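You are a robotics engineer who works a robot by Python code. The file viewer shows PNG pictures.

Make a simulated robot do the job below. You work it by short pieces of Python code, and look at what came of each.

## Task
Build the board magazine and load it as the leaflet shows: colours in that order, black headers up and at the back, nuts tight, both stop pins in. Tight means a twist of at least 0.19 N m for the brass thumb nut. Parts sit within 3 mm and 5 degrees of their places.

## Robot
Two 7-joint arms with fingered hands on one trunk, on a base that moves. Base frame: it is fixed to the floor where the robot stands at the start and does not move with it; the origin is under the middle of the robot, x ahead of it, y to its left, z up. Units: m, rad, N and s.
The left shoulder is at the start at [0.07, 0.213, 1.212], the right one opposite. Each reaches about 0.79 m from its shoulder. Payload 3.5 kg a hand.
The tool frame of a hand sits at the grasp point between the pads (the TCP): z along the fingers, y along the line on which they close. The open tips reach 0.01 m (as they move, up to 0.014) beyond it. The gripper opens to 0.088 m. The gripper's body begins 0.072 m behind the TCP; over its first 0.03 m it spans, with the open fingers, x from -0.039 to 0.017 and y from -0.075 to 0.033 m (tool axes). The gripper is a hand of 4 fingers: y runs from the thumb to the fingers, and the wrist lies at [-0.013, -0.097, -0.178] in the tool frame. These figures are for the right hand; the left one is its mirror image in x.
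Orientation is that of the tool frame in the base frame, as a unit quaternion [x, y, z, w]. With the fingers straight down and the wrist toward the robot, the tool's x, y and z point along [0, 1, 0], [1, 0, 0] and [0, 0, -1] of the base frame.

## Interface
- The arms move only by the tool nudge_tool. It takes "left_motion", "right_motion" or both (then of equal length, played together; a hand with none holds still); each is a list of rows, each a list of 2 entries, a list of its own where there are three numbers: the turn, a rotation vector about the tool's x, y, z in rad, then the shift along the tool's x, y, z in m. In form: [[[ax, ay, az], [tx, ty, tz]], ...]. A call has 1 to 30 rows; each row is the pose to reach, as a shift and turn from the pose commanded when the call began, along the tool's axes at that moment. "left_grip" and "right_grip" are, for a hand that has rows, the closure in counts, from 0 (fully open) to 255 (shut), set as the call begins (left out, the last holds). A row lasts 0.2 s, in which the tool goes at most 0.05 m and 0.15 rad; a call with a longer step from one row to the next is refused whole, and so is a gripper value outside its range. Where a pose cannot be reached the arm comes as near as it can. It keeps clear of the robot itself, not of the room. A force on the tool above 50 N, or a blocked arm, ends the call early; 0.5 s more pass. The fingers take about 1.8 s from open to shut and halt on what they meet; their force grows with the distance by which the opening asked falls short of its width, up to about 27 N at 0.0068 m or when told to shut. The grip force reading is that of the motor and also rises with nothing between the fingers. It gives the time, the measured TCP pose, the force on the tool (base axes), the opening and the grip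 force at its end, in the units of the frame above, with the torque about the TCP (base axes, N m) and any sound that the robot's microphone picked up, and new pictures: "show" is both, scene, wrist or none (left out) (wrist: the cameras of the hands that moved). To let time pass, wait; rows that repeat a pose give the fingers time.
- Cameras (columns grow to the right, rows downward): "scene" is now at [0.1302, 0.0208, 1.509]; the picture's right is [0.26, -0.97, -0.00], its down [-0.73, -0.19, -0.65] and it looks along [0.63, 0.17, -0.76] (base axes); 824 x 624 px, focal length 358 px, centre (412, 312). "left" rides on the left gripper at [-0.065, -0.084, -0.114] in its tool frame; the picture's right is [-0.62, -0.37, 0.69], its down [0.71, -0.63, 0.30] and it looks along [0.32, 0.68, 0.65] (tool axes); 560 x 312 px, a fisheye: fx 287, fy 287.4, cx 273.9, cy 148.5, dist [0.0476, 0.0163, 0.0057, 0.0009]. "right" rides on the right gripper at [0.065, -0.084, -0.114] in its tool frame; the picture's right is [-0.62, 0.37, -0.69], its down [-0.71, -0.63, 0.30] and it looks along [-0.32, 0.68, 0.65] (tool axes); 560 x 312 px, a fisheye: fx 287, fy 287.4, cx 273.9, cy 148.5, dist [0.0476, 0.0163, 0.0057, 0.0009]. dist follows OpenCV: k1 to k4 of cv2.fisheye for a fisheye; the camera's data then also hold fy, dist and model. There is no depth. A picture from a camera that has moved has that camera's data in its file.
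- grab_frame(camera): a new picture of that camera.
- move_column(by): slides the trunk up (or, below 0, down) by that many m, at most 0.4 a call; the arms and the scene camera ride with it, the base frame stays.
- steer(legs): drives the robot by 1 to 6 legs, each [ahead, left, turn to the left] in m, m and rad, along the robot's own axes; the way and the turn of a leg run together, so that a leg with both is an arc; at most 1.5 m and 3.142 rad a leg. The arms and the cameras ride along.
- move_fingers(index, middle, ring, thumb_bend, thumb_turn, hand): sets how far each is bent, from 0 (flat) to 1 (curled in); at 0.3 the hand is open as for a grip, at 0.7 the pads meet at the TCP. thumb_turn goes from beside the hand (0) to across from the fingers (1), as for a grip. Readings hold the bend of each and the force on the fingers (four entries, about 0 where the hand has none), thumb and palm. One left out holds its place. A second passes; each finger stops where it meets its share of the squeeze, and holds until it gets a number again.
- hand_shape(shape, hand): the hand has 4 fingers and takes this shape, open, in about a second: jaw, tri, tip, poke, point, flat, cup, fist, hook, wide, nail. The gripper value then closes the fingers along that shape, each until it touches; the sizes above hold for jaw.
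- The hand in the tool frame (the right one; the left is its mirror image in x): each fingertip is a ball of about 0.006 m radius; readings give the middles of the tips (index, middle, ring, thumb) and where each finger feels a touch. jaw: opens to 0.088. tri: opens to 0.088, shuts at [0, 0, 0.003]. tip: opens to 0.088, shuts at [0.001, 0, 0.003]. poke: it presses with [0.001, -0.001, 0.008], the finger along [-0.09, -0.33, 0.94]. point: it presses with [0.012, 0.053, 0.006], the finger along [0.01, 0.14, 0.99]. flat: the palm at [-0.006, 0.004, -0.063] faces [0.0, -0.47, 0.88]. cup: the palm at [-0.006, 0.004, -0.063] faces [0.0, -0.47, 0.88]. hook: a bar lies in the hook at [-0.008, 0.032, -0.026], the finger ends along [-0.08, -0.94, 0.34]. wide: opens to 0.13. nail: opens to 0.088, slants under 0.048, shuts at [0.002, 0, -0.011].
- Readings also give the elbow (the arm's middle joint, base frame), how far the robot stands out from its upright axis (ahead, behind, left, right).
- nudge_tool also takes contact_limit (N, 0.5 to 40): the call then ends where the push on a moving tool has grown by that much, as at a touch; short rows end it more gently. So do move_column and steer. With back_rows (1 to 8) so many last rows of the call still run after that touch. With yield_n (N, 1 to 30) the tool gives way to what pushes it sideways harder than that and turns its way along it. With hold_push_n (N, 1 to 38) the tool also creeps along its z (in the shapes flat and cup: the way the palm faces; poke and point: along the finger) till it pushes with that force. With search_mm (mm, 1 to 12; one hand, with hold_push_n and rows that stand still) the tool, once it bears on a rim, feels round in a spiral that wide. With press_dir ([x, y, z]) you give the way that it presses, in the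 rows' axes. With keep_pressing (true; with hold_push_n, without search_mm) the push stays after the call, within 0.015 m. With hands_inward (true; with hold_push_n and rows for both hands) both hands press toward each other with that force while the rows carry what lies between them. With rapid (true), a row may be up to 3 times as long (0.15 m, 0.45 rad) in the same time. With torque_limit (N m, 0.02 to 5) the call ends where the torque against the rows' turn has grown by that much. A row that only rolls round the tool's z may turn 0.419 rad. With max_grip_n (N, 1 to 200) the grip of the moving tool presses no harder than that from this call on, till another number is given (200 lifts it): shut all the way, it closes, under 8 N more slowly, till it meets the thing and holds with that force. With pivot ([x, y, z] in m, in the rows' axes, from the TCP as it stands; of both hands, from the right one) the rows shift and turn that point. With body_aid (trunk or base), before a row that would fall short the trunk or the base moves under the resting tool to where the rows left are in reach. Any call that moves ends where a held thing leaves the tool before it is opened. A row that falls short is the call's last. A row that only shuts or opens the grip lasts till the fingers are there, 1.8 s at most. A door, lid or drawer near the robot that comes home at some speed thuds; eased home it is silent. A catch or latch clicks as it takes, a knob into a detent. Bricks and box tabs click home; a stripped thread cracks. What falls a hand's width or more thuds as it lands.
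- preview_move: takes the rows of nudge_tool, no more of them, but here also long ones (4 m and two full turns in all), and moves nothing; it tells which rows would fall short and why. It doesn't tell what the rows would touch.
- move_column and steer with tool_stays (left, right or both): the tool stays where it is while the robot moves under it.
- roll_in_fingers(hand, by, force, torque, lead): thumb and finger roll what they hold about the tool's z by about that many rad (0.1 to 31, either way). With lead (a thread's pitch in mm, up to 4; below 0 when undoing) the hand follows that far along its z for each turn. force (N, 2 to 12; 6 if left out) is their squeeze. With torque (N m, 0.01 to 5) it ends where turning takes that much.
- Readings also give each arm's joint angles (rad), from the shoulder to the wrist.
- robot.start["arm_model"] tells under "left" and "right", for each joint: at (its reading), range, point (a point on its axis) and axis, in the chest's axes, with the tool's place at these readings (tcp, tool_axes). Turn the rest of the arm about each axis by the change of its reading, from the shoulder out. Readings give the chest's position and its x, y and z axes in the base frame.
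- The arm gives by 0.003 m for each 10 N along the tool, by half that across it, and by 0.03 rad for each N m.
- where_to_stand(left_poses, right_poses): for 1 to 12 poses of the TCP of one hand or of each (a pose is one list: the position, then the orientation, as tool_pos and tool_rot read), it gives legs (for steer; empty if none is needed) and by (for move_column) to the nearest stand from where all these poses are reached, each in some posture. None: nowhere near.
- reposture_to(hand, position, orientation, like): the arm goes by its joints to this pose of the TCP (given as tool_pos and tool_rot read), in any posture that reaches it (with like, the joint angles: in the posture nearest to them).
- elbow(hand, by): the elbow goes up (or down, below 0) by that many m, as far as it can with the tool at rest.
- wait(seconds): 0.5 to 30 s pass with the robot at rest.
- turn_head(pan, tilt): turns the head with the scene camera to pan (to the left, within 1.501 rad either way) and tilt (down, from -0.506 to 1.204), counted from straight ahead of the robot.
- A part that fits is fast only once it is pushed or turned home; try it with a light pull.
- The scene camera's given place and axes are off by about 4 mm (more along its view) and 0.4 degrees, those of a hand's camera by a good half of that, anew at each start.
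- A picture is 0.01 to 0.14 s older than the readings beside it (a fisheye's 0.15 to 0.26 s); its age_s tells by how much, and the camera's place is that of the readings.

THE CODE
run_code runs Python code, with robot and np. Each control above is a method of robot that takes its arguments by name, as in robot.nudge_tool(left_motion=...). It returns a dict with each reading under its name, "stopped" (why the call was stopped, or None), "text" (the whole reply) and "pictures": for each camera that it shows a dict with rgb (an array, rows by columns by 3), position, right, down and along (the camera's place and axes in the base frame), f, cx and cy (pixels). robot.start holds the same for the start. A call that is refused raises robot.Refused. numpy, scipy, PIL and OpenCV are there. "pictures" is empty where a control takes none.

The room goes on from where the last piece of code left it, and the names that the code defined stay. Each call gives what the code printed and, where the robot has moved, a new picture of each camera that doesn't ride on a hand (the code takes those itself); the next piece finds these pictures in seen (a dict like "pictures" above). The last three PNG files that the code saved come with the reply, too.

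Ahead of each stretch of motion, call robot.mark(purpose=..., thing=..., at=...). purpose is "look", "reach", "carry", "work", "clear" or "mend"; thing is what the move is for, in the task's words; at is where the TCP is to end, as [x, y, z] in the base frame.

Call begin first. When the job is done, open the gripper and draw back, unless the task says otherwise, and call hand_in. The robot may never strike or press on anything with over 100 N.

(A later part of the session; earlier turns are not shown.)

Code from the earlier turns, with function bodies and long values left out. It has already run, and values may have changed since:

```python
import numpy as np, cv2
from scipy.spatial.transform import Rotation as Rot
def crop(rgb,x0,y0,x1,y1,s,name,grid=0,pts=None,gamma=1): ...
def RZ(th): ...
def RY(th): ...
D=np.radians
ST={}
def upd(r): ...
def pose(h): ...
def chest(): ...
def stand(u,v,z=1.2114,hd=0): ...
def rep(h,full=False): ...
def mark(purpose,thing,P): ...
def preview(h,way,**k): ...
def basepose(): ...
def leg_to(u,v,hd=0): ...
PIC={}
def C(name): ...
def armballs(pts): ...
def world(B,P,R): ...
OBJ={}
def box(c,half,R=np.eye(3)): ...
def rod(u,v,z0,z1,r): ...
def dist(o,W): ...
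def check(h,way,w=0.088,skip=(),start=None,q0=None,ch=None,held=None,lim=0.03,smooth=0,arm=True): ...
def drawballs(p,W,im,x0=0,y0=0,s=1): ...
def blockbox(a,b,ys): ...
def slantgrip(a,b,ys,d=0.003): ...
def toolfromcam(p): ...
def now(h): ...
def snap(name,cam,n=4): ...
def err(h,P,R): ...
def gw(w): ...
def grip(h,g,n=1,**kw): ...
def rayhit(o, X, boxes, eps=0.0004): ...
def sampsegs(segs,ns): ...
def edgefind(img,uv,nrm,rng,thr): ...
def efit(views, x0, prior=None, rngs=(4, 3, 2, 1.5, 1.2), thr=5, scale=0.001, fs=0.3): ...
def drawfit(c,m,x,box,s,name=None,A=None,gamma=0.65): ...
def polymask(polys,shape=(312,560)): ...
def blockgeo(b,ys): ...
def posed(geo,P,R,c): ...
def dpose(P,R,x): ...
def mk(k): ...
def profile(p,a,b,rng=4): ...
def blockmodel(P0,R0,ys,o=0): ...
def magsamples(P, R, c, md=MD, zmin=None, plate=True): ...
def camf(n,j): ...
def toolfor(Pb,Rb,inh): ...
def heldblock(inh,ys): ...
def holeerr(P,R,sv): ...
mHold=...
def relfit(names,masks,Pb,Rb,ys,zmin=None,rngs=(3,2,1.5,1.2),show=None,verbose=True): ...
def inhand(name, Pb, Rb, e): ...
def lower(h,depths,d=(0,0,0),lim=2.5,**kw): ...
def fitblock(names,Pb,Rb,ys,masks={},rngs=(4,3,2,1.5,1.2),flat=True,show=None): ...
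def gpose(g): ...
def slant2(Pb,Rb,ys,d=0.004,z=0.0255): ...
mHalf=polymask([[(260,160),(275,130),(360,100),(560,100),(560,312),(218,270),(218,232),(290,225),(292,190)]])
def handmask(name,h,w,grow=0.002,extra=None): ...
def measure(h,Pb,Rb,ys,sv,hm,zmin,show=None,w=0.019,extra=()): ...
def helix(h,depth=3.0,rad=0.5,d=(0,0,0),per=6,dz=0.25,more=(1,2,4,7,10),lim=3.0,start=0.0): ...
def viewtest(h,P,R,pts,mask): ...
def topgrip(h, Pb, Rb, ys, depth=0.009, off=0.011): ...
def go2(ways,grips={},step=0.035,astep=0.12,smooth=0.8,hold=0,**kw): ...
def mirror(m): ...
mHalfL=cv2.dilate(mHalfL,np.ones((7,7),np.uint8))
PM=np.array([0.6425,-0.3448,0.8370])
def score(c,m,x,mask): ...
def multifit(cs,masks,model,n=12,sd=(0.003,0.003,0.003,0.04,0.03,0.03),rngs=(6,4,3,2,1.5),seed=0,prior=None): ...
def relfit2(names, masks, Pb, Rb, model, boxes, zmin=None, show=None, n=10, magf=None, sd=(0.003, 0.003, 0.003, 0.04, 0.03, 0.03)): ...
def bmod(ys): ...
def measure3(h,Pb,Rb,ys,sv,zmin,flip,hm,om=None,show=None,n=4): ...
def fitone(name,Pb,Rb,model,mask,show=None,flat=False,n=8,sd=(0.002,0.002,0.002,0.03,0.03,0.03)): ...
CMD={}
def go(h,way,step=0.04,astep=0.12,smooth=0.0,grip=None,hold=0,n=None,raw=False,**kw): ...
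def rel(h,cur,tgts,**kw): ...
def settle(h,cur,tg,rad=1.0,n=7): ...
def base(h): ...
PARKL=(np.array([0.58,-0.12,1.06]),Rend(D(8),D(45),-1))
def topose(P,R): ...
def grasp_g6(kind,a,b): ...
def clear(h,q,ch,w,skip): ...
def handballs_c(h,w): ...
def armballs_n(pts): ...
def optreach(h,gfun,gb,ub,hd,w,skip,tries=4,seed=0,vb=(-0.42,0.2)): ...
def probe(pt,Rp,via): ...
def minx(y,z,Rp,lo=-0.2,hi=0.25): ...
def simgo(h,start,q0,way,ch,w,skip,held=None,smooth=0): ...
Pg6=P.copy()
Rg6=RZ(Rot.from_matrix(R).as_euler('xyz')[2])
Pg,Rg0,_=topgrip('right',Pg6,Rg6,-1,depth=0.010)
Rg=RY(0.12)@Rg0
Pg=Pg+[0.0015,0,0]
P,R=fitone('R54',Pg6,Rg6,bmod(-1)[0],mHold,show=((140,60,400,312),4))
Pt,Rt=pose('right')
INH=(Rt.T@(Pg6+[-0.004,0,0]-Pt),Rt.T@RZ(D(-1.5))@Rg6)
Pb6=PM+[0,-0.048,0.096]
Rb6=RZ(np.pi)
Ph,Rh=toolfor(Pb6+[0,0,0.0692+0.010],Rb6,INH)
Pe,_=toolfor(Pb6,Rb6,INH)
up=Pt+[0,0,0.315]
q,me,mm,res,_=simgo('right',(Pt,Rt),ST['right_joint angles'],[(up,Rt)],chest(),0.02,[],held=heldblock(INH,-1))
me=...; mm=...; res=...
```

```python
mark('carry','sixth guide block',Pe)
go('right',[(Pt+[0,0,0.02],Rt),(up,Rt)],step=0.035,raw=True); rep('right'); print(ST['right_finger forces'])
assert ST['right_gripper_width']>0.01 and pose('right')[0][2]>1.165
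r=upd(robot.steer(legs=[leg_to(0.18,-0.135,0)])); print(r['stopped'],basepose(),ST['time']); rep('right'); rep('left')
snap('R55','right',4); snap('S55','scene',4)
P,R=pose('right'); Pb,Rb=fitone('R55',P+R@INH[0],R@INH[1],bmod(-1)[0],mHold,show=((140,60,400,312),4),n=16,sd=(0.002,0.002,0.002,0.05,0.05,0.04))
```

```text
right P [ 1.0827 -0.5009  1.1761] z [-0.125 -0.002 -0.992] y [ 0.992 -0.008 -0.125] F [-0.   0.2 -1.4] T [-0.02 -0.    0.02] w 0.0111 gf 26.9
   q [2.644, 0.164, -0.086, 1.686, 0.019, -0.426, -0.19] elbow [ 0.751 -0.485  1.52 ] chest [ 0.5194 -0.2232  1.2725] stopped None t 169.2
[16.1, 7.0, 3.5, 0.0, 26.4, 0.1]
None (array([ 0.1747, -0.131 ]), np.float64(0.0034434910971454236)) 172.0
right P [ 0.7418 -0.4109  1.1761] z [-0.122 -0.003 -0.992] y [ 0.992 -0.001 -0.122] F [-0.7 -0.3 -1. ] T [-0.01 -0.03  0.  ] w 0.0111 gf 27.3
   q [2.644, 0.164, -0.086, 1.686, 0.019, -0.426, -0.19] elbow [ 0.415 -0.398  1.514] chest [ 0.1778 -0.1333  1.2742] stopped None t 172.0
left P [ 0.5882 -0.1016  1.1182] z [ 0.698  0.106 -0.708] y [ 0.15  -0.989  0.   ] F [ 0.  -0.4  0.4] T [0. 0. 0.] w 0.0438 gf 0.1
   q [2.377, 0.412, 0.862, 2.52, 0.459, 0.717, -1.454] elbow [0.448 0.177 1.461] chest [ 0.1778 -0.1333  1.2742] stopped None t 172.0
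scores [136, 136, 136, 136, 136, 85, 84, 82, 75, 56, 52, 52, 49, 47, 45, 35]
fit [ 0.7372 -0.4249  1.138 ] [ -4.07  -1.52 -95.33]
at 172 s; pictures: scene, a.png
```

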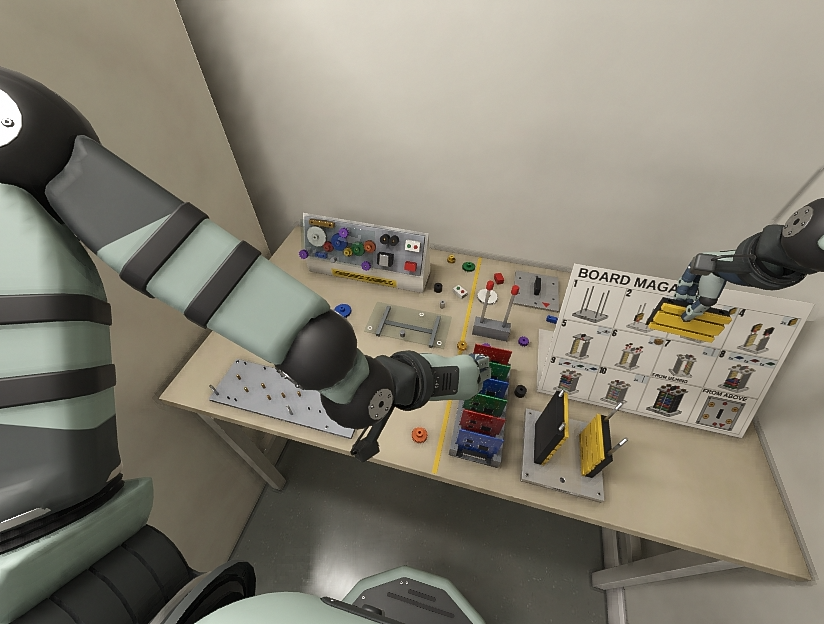

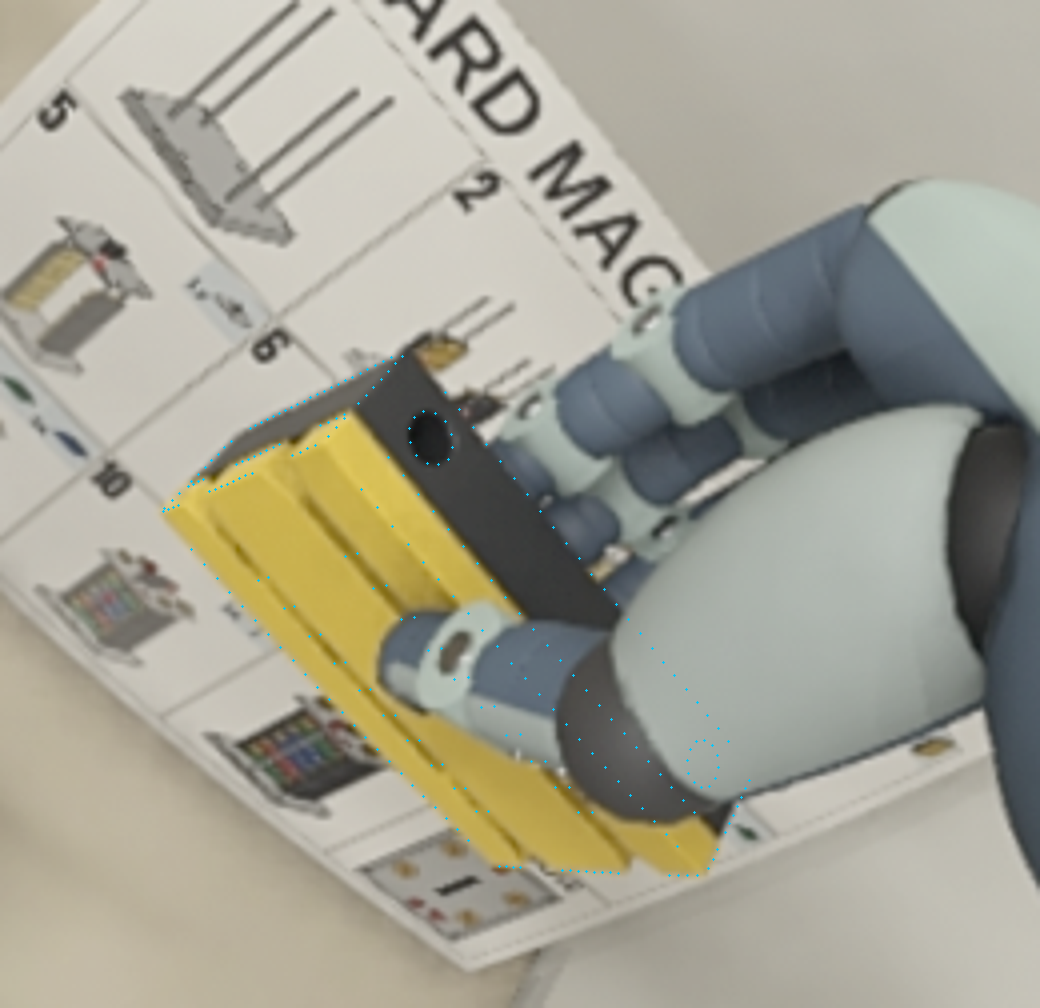

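```python
m=lambda x,c: bmod(-1)[0](*dpose(Pb,Rb,x),c)
x=multifit([C('R55'),C('S55')],[mHold,handmask('S55','right',0.015)],m,n=4,sd=(0.001,0.001,0.001,0.02,0.02,0.02)); print(x)
Pb,Rb=dpose(Pb,Rb,x); P,R=PIC['R55']['tool']; INH=(R.T@(Pb-P),R.T@Rb); print(INH[0],np.degrees(Rot.from_matrix(Rb).as_euler('xyz')))
Ph,Rh=toolfor(Pb6+[0,0,0.0692+0.012],Rb6,INH)
wayR=[(Ph+[0,0,0.04],Rh),(Ph,Rh)]
print(simgo('right',pose('right'),ST['right_joint angles'],wayR,chest(),0.02,[],held=heldblock(INH,-1))[:4])
print(preview('right',wayR)); print(PARKL)
go2({'right':wayR,'left':[PARKL]},step=0.03,astep=0.12); rep('right'); rep('left'); CMD.clear()
now('right'); now('left'); P,R=pose('right')
INH,cur,A=measure3('right',P+R@INH[0],R@INH[1],-1,-1,{1:0.144,-1:0.096},1,mHold,mHalfL,show=[((100,60,400,312),4),((250,0,560,200),4),((520,330,680,490),7)],n=6)
```

```text
scores [221, 221, 221, 221]
[ 0.      0.     -0.0001  0.0001  0.001  -0.0013]
[-0.0143  0.0009  0.0398] [ -4.1239  -1.5236 -95.4051]
(array([ 2.3794, -0.1389,  0.1664,  1.8647,  0.6913, -0.461 ,  1.3708]), np.float64(0.0), np.float64(0.26), {'rodBR': (0.011, 1.0, [0.02, 0.0, 0.03]), 'rodFR': (0.011, 1.0, [-0.05, -0.01, 0.03])})
every row is in reach
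right fingertips at the last pose, as now bent (base frame): [[0.762, -0.15, 1.048], [0.751, -0.155, 1.049], [0.738, -0.16, 1.052], [0.747, -0.128, 1.052]]
(array([ 0.58, -0.12,  1.06]), array([[ 0.7002,  0.1392,  0.7002],
       [ 0.0984, -0.9903,  0.0984],
       [ 0.7071, -0.    , -0.7071]]))
right P [ 0.6608 -0.3951  1.0516] z [ 0.013  0.053 -0.999] y [ 0.095 -0.994 -0.051] F [ 0.3  0.4 -0.9] T [-0.   -0.03 -0.01] w 0.0112 gf 26.8
   q [2.386, -0.138, 0.168, 1.873, 0.691, -0.457, 1.374] elbow [ 0.469 -0.301  1.465] chest [ 0.1804 -0.1341  1.2726] stopped None t 175.8
left P [ 0.5837 -0.1199  1.0579] z [ 0.696  0.1   -0.711] y [ 0.146 -0.989  0.004] F [-0.8 -0.1 -0.6] T [ 0.    0.01 -0.02] w 0.0438 gf 0.1
   q [2.143, 0.298, 0.822, 2.464, 0.375, 0.934, -1.562] elbow [0.498 0.146 1.413] chest [ 0.1804 -0.1341  1.2726] stopped None t 175.8
scores [316, 316, 316, 316, 316, 206]
med 0.162 n [112, 168, 133, 143, 171, 175] cam err [ 0.1  0.9 -0.4 -0.2  1.8 -1.  -0.5  3.4 -0.   0.3  1.9 -7.4  0.3  1.9 -1.3 -1.6 -0.7 -1.5] sd [0.09 0.09 0.19 1.63 1.56 1.51]
  hole -1 [ 3.69 -4.39 10.4 ]  hole 1 [ 3.6  -0.87 10.71]  euler [-0.56 -0.28  3.15]
at 176 s; pictures: scene, a.png, b.png, c.png
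```

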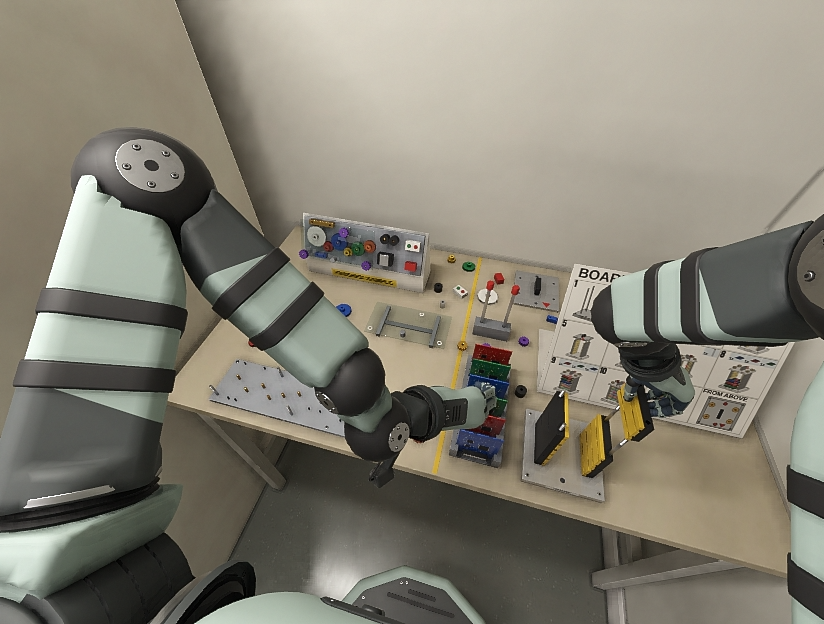

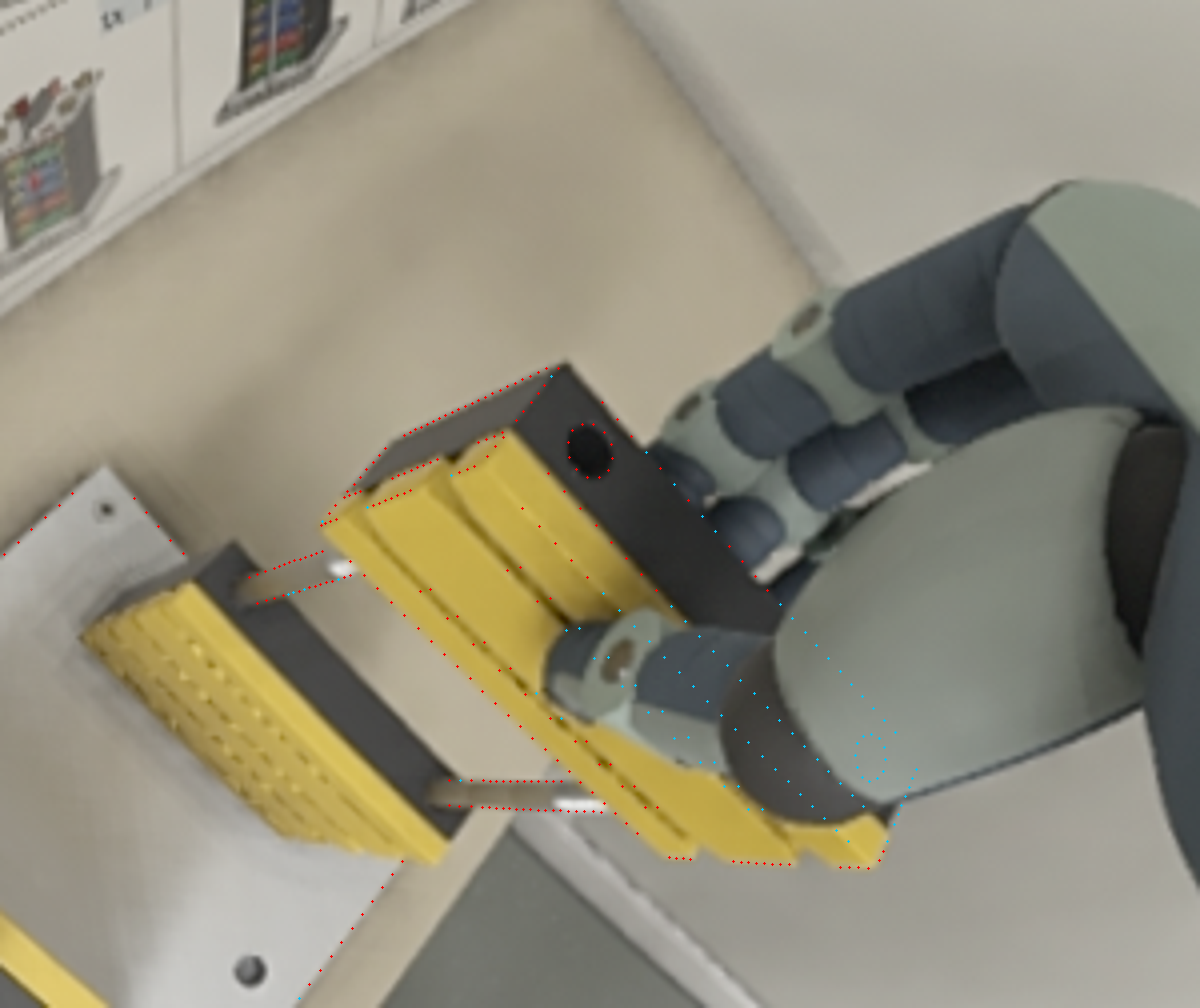

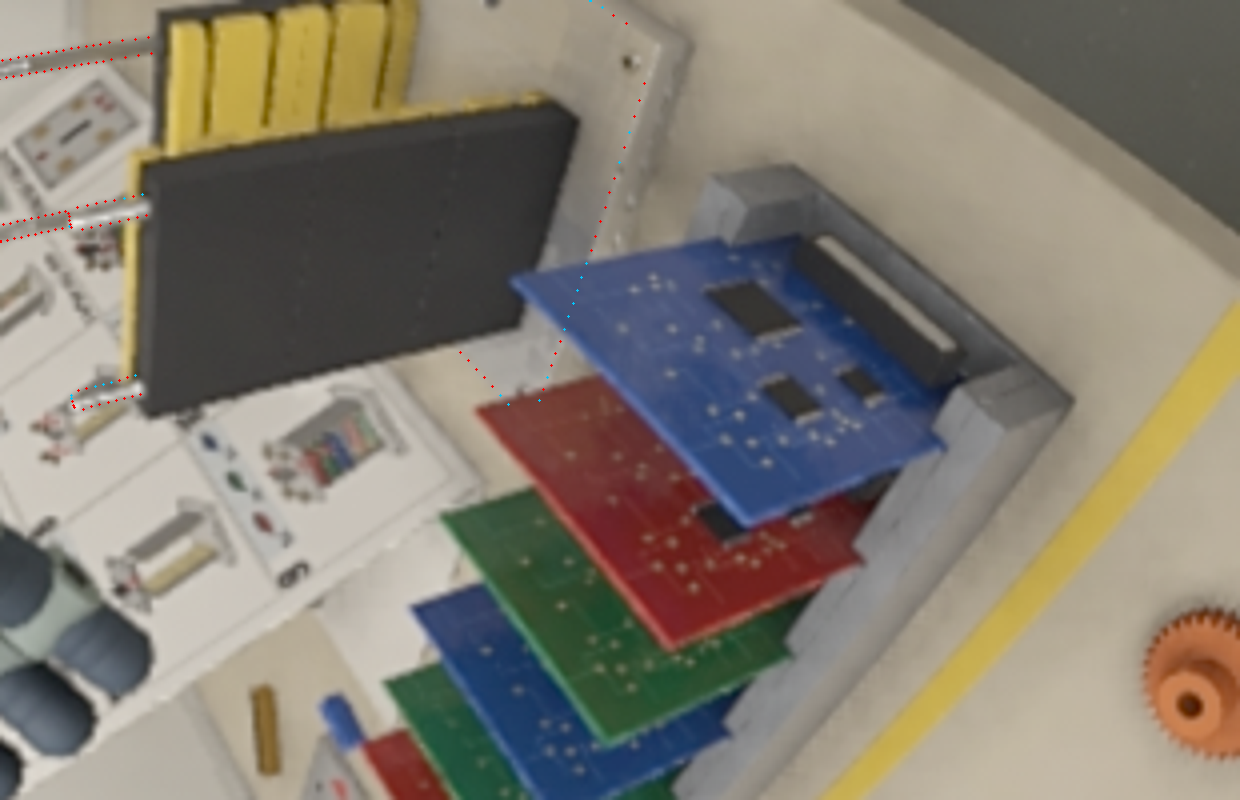

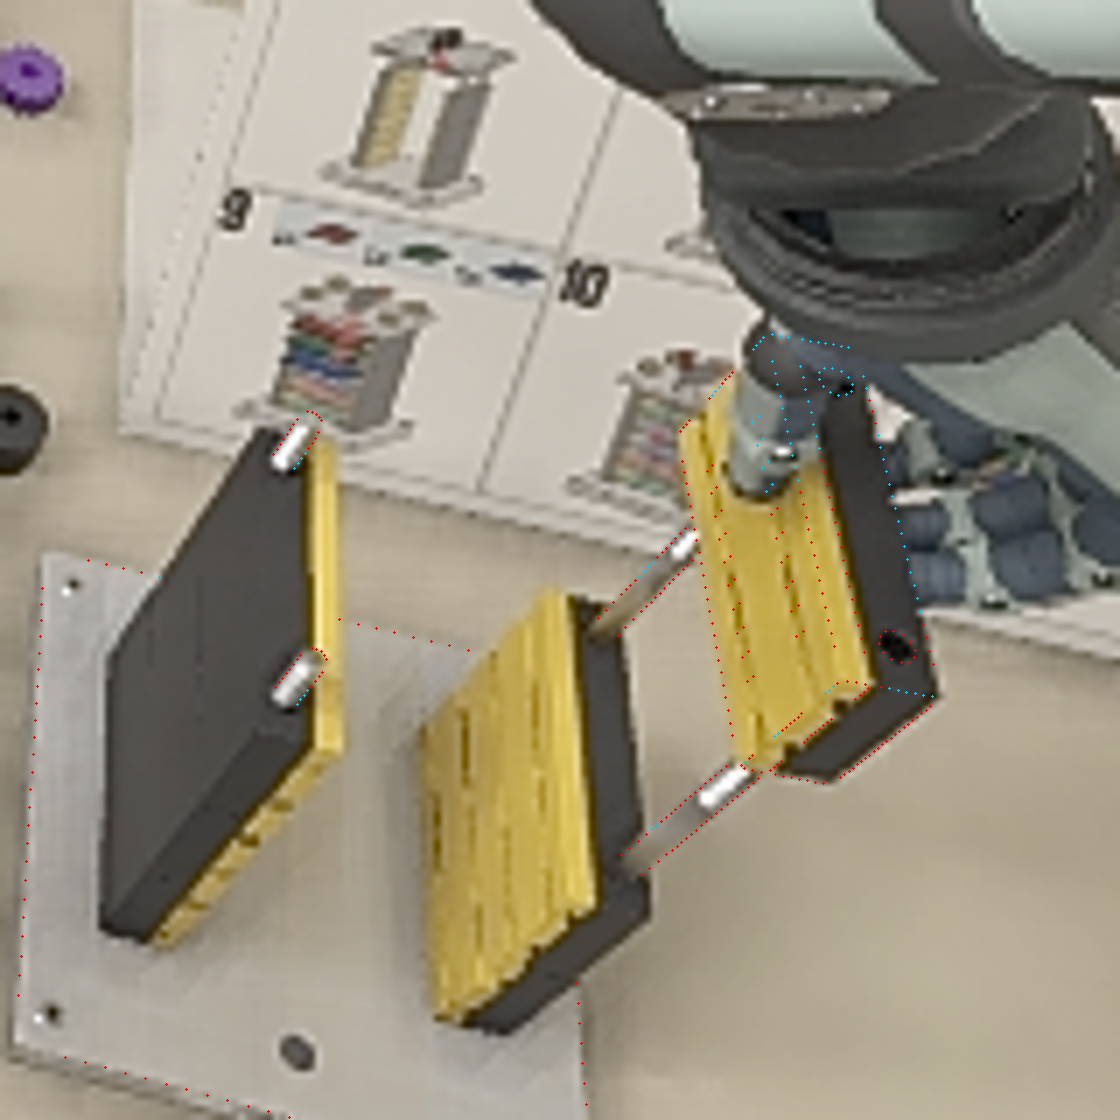

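```python
tg=toolfor(Pb6+[0,0,0.0692+0.002],Rb6,INH)
rel('right',cur,[tg],step=0.004,astep=0.03,raw=True,hold=1); rep('right'); print(ST['right_finger forces'],ST['right_fingertips'])
now('right'); P,R=pose('right')
SH=[((100,60,400,312),4),((130,0,330,130),6),((520,330,680,490),7)]
INH,cur,A=measure3('right',Pb6+[0,0,0.0712],Rb6,-1,-1,{1:0.144,-1:0.096},1,mHold,mHalfL,show=SH,n=6)
```

```text
right P [ 0.6548 -0.3935  1.0448] z [ 0.009  0.059 -0.998] y [ 0.041 -0.997 -0.059] F [-0.8  0.3 -0.6] T [-0.01 -0.01  0.02] w 0.0112 gf 26.5
   q [2.365, -0.131, 0.176, 1.866, 0.702, -0.478, 1.421] elbow [ 0.473 -0.303  1.463] chest [ 0.1802 -0.1342  1.2726] stopped None t 176.8
[15.4, 5.9, 4.0, 0.0, 25.3, 0.0] [[0.004, 0.0113, 0.0034], [-0.0102, 0.0109, 0.0024], [-0.0238, 0.011, 0.0004], [-0.0011, -0.0162, 0.0021]]
scores [317, 317, 317, 317, 317, 316]
med 0.149 n [83, 168, 129, 136, 154, 174] cam err [ 0.8 -1.3 -0.3 -1.5  0.3  2.9  0.7  2.5 -0.4  0.9 -0.9 -6.2  3.   1.4  1.8 -1.2  4.  -0.4] sd [0.09 0.11 0.2  1.72 1.6  1.53]
  hole -1 [ 0.56 -1.9   2.87]  hole 1 [ 0.56 -1.52  3.1 ]  euler [-0.08 -0.2   0.34]
at 177 s; pictures: scene, a.png, b.png, c.png
```

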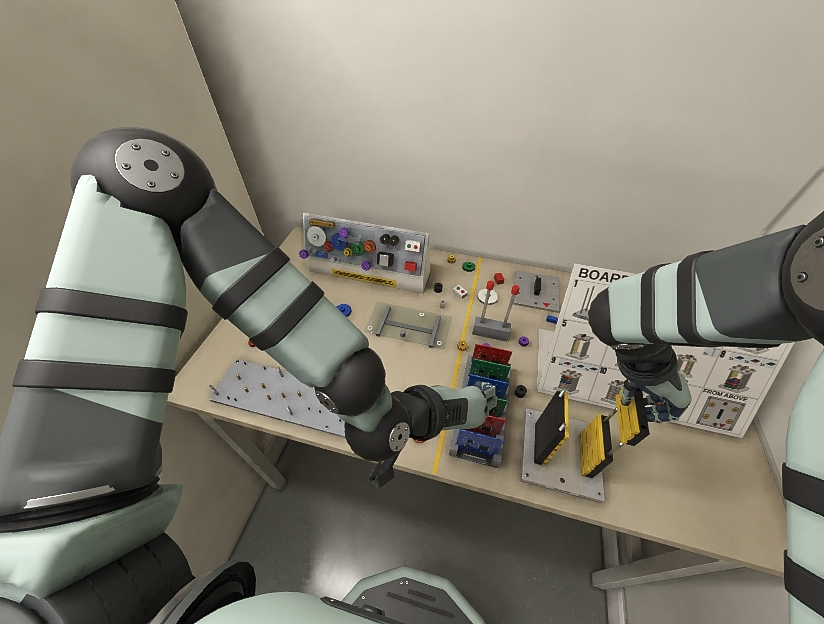

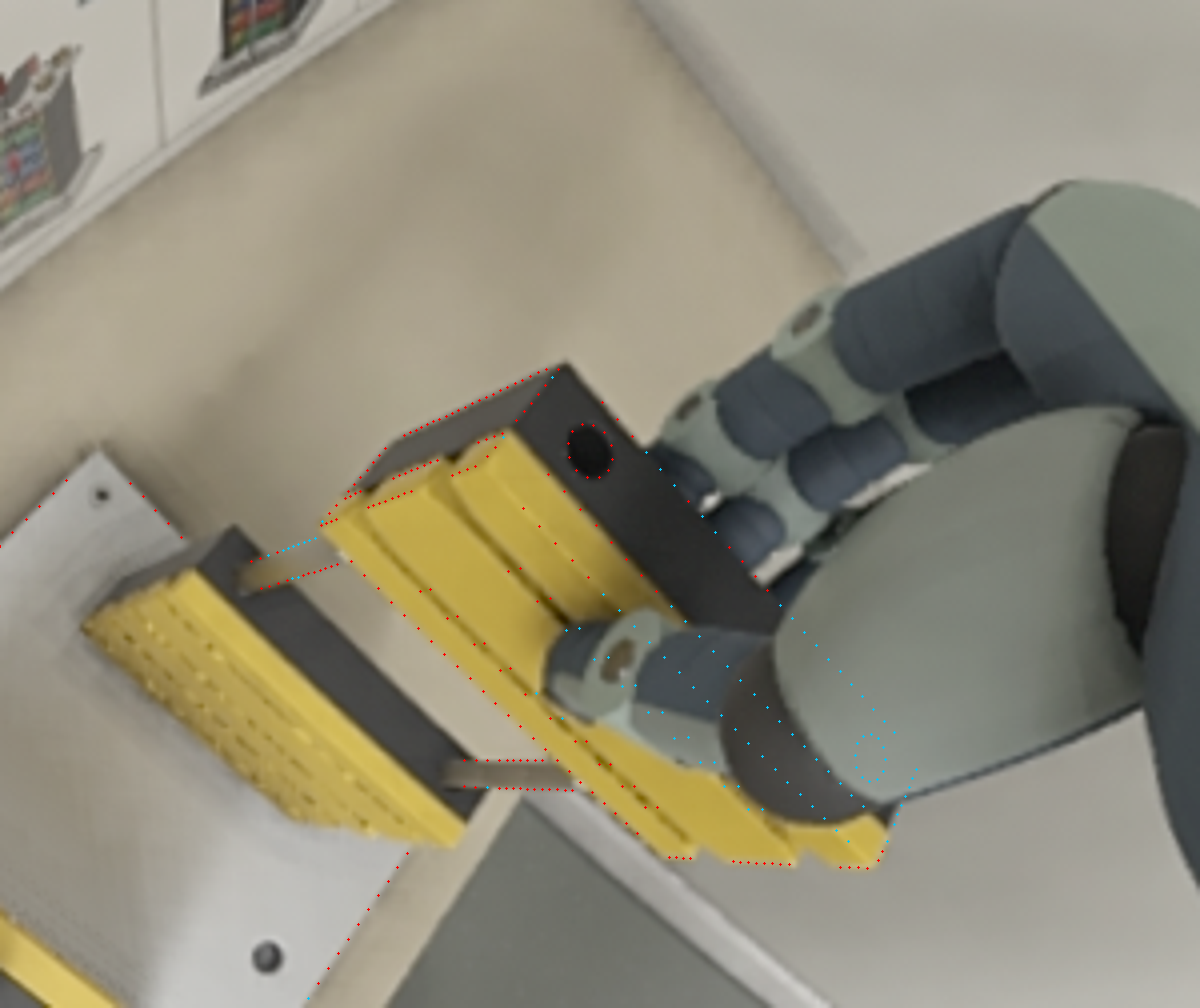

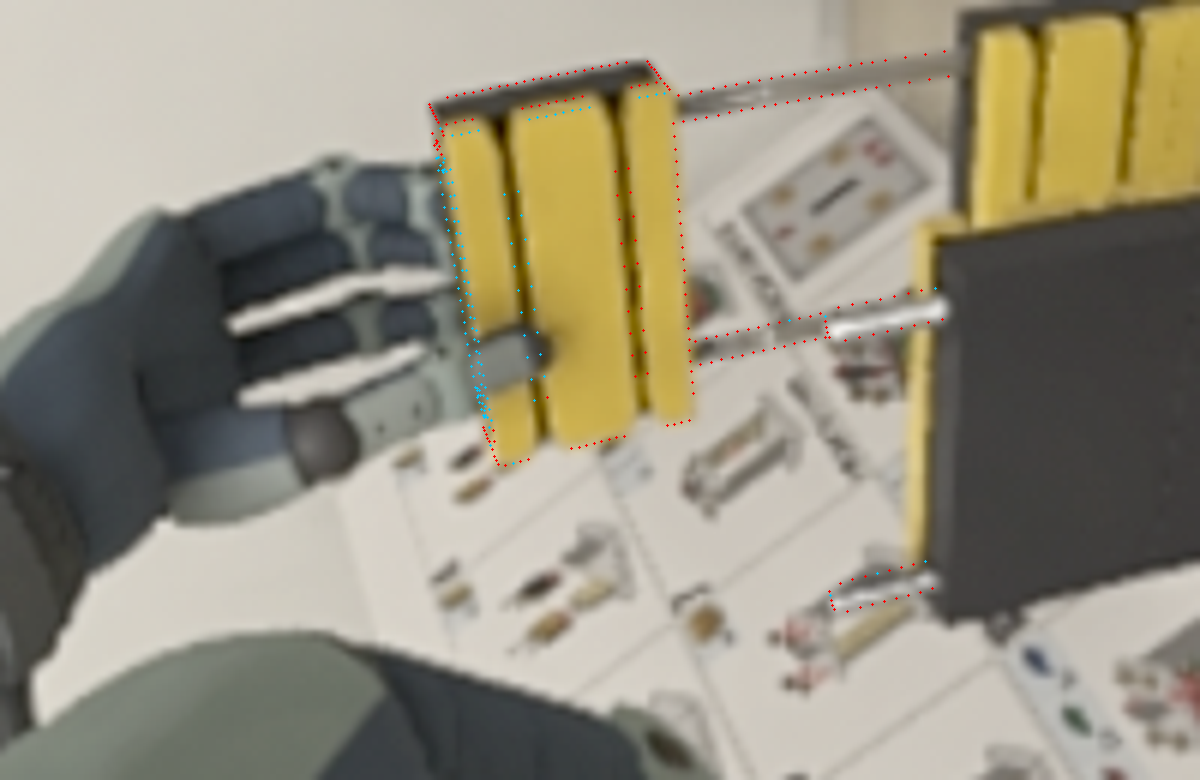

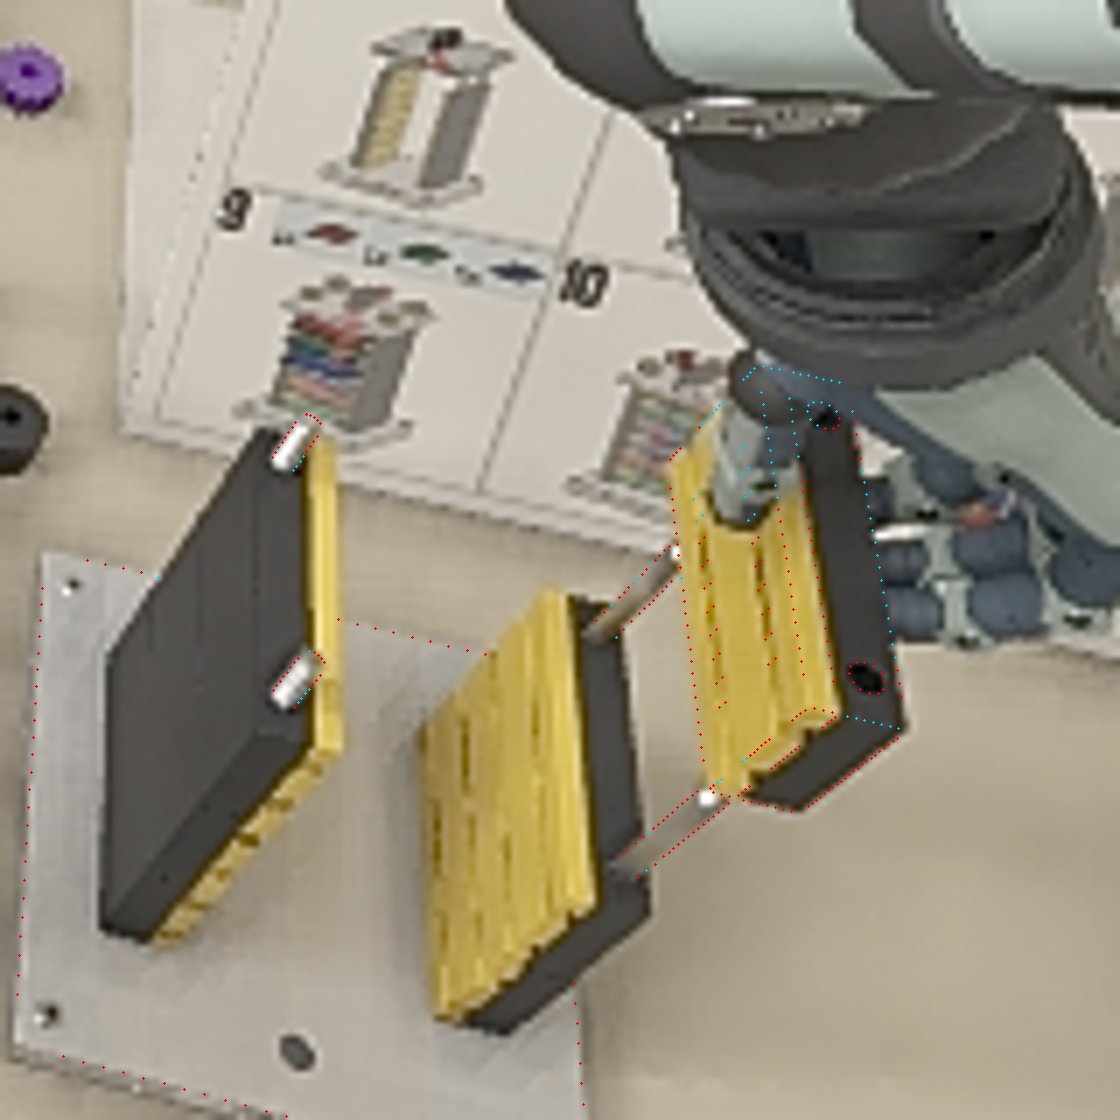

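```python
tg=toolfor(Pb6+[0,0,0.0692+0.0013],Rb6,INH)
rel('right',cur,[tg],step=0.004,astep=0.03,raw=True,hold=1); rep('right')
now('right'); P,R=pose('right')
INH,cur,A=measure3('right',Pb6+[0,0,0.0705],Rb6,-1,-1,{1:0.144,-1:0.096},1,mHold,mHalfL,show=None,n=4)
```

```text
right P [ 0.6556 -0.3904  1.0429] z [ 0.01   0.059 -0.998] y [ 0.034 -0.998 -0.059] F [-0.8 -0.4 -1.2] T [-0.01 -0.03  0.03] w 0.0112 gf 27.7
   q [2.358, -0.134, 0.18, 1.861, 0.705, -0.483, 1.431] elbow [ 0.474 -0.303  1.458] chest [ 0.1802 -0.1342  1.2726] stopped None t 177.3
scores [253, 253, 253, 253]
med 0.165 n [87, 168, 126, 136, 152, 179] cam err [ 0.6 -0.4  0.8 -3.1  2.6  8.4  0.8  2.4  0.2  0.5  2.4 -5.7  0.3  0.2  4.1  1.6  1.5 -0.6] sd [0.1  0.12 0.2  1.71 1.61 1.66]
  hole -1 [-0.43 -0.28  2.76]  hole 1 [-0.43 -0.19  2.78]  euler [-0.18 -0.02  0.08]
at 177 s; pictures: scene
```

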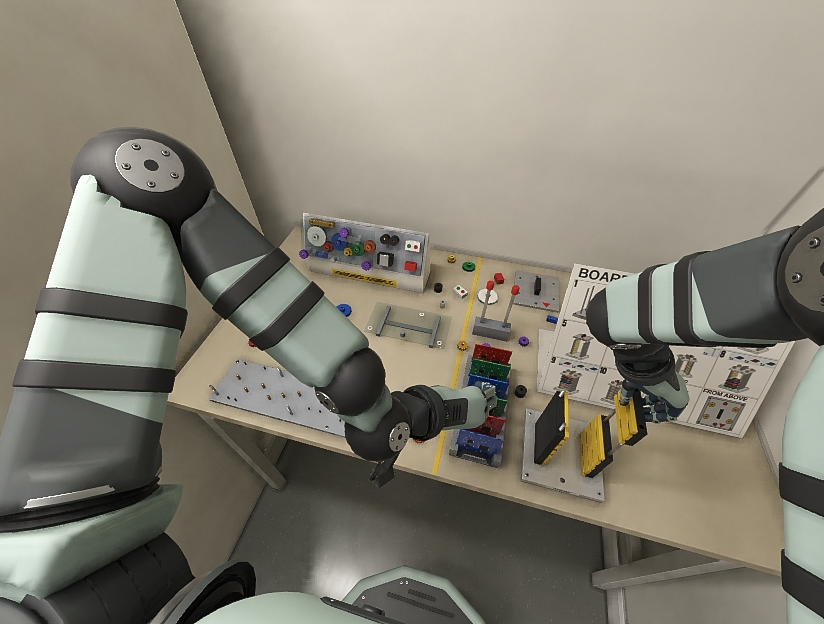

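```python
d=helix('right',depth=3.0,rad=0.45,d=(0.0003,0.0002,0),start=1.6,more=(1,2,4,7,10),lim=3.0)
```

```text
right P [ 0.6563 -0.3916  1.0272] z [ 0.01   0.059 -0.998] y [ 0.034 -0.998 -0.059] F [-0.5 -0.6 -1.5] T [-0.04 -0.    0.  ] w 0.0112 gf 26.7
   q [2.311, -0.136, 0.175, 1.845, 0.702, -0.457, 1.445] elbow [ 0.483 -0.304  1.448] chest [ 0.1802 -0.1343  1.2726] stopped None t 181.1
moved [  0.8382  -0.3169 -15.5926]
at 181 s; pictures: scene
```

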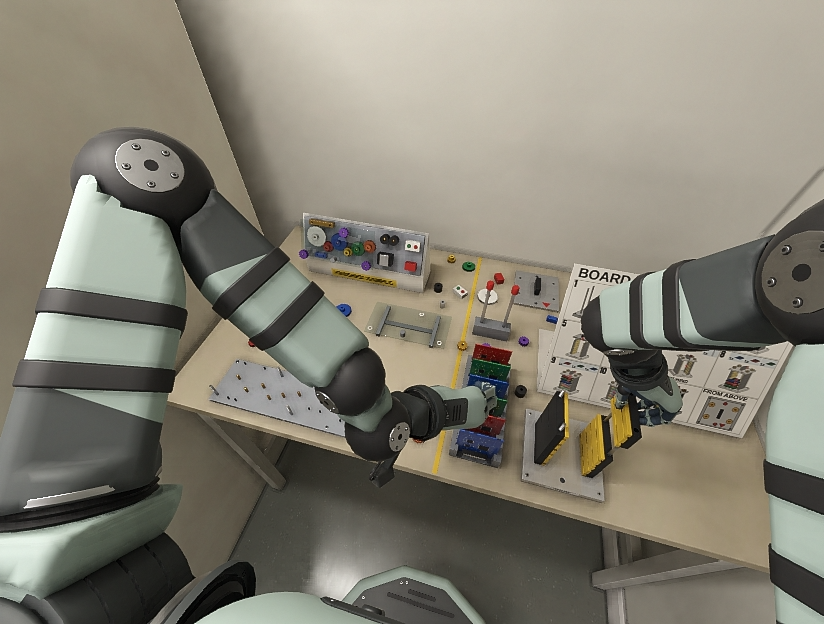

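```python
d=lower('right',[5,10,15,20,25,30,35,40,45,49,52,54,55.5,57,58,59,60],lim=6)
now('right'); P,R=pose('right')
INH,cur,A=measure3('right',Pb6,Rb6,-1,-1,{1:0.144,-1:0.096},1,mHold,mHalfL,show=[((100,60,400,312),4),((170,0,370,130),6),((520,330,680,490),7)],n=3)
print('bottom above base',A[0][2]-PM[2])
```

```text
right P [ 0.6557 -0.3926  0.9726] z [ 0.01   0.059 -0.998] y [ 0.034 -0.998 -0.059] F [ 0.  -3.1  0.3] T [0.   0.04 0.12] w 0.0112 gf 26.7
   q [2.152, -0.141, 0.162, 1.789, 0.693, -0.368, 1.499] elbow [ 0.505 -0.3    1.412] chest [ 0.1799 -0.1359  1.2729] stopped stopped in row 17 (right hand): the force on the tool changed by as much as was asked; the commanded pose now lies on the row's line, as far along as the tool got t 185.0
moved [ -0.102    2.0725 -53.7657]
scores [220, 219, 219]
med 0.186 n [47, 132, 58, 103, 109, 150] cam err [ 0.9 -2.  -0.6 -1.9  1.6  1.2  0.5  1.4  1.2 -1.6  2.2 -1.8  1.9  1.   0.5 -1.4  2.4  1.6] sd [0.11 0.14 0.27 2.64 2.17 2.56]
  hole -1 [  0.5    0.8  -66.72]  hole 1 [  0.5    1.07 -67.03]  euler [-0.31  0.27  0.24]
bottom above base 0.09832561458906286
at 185 s; pictures: scene, a.png, b.png, c.png
```

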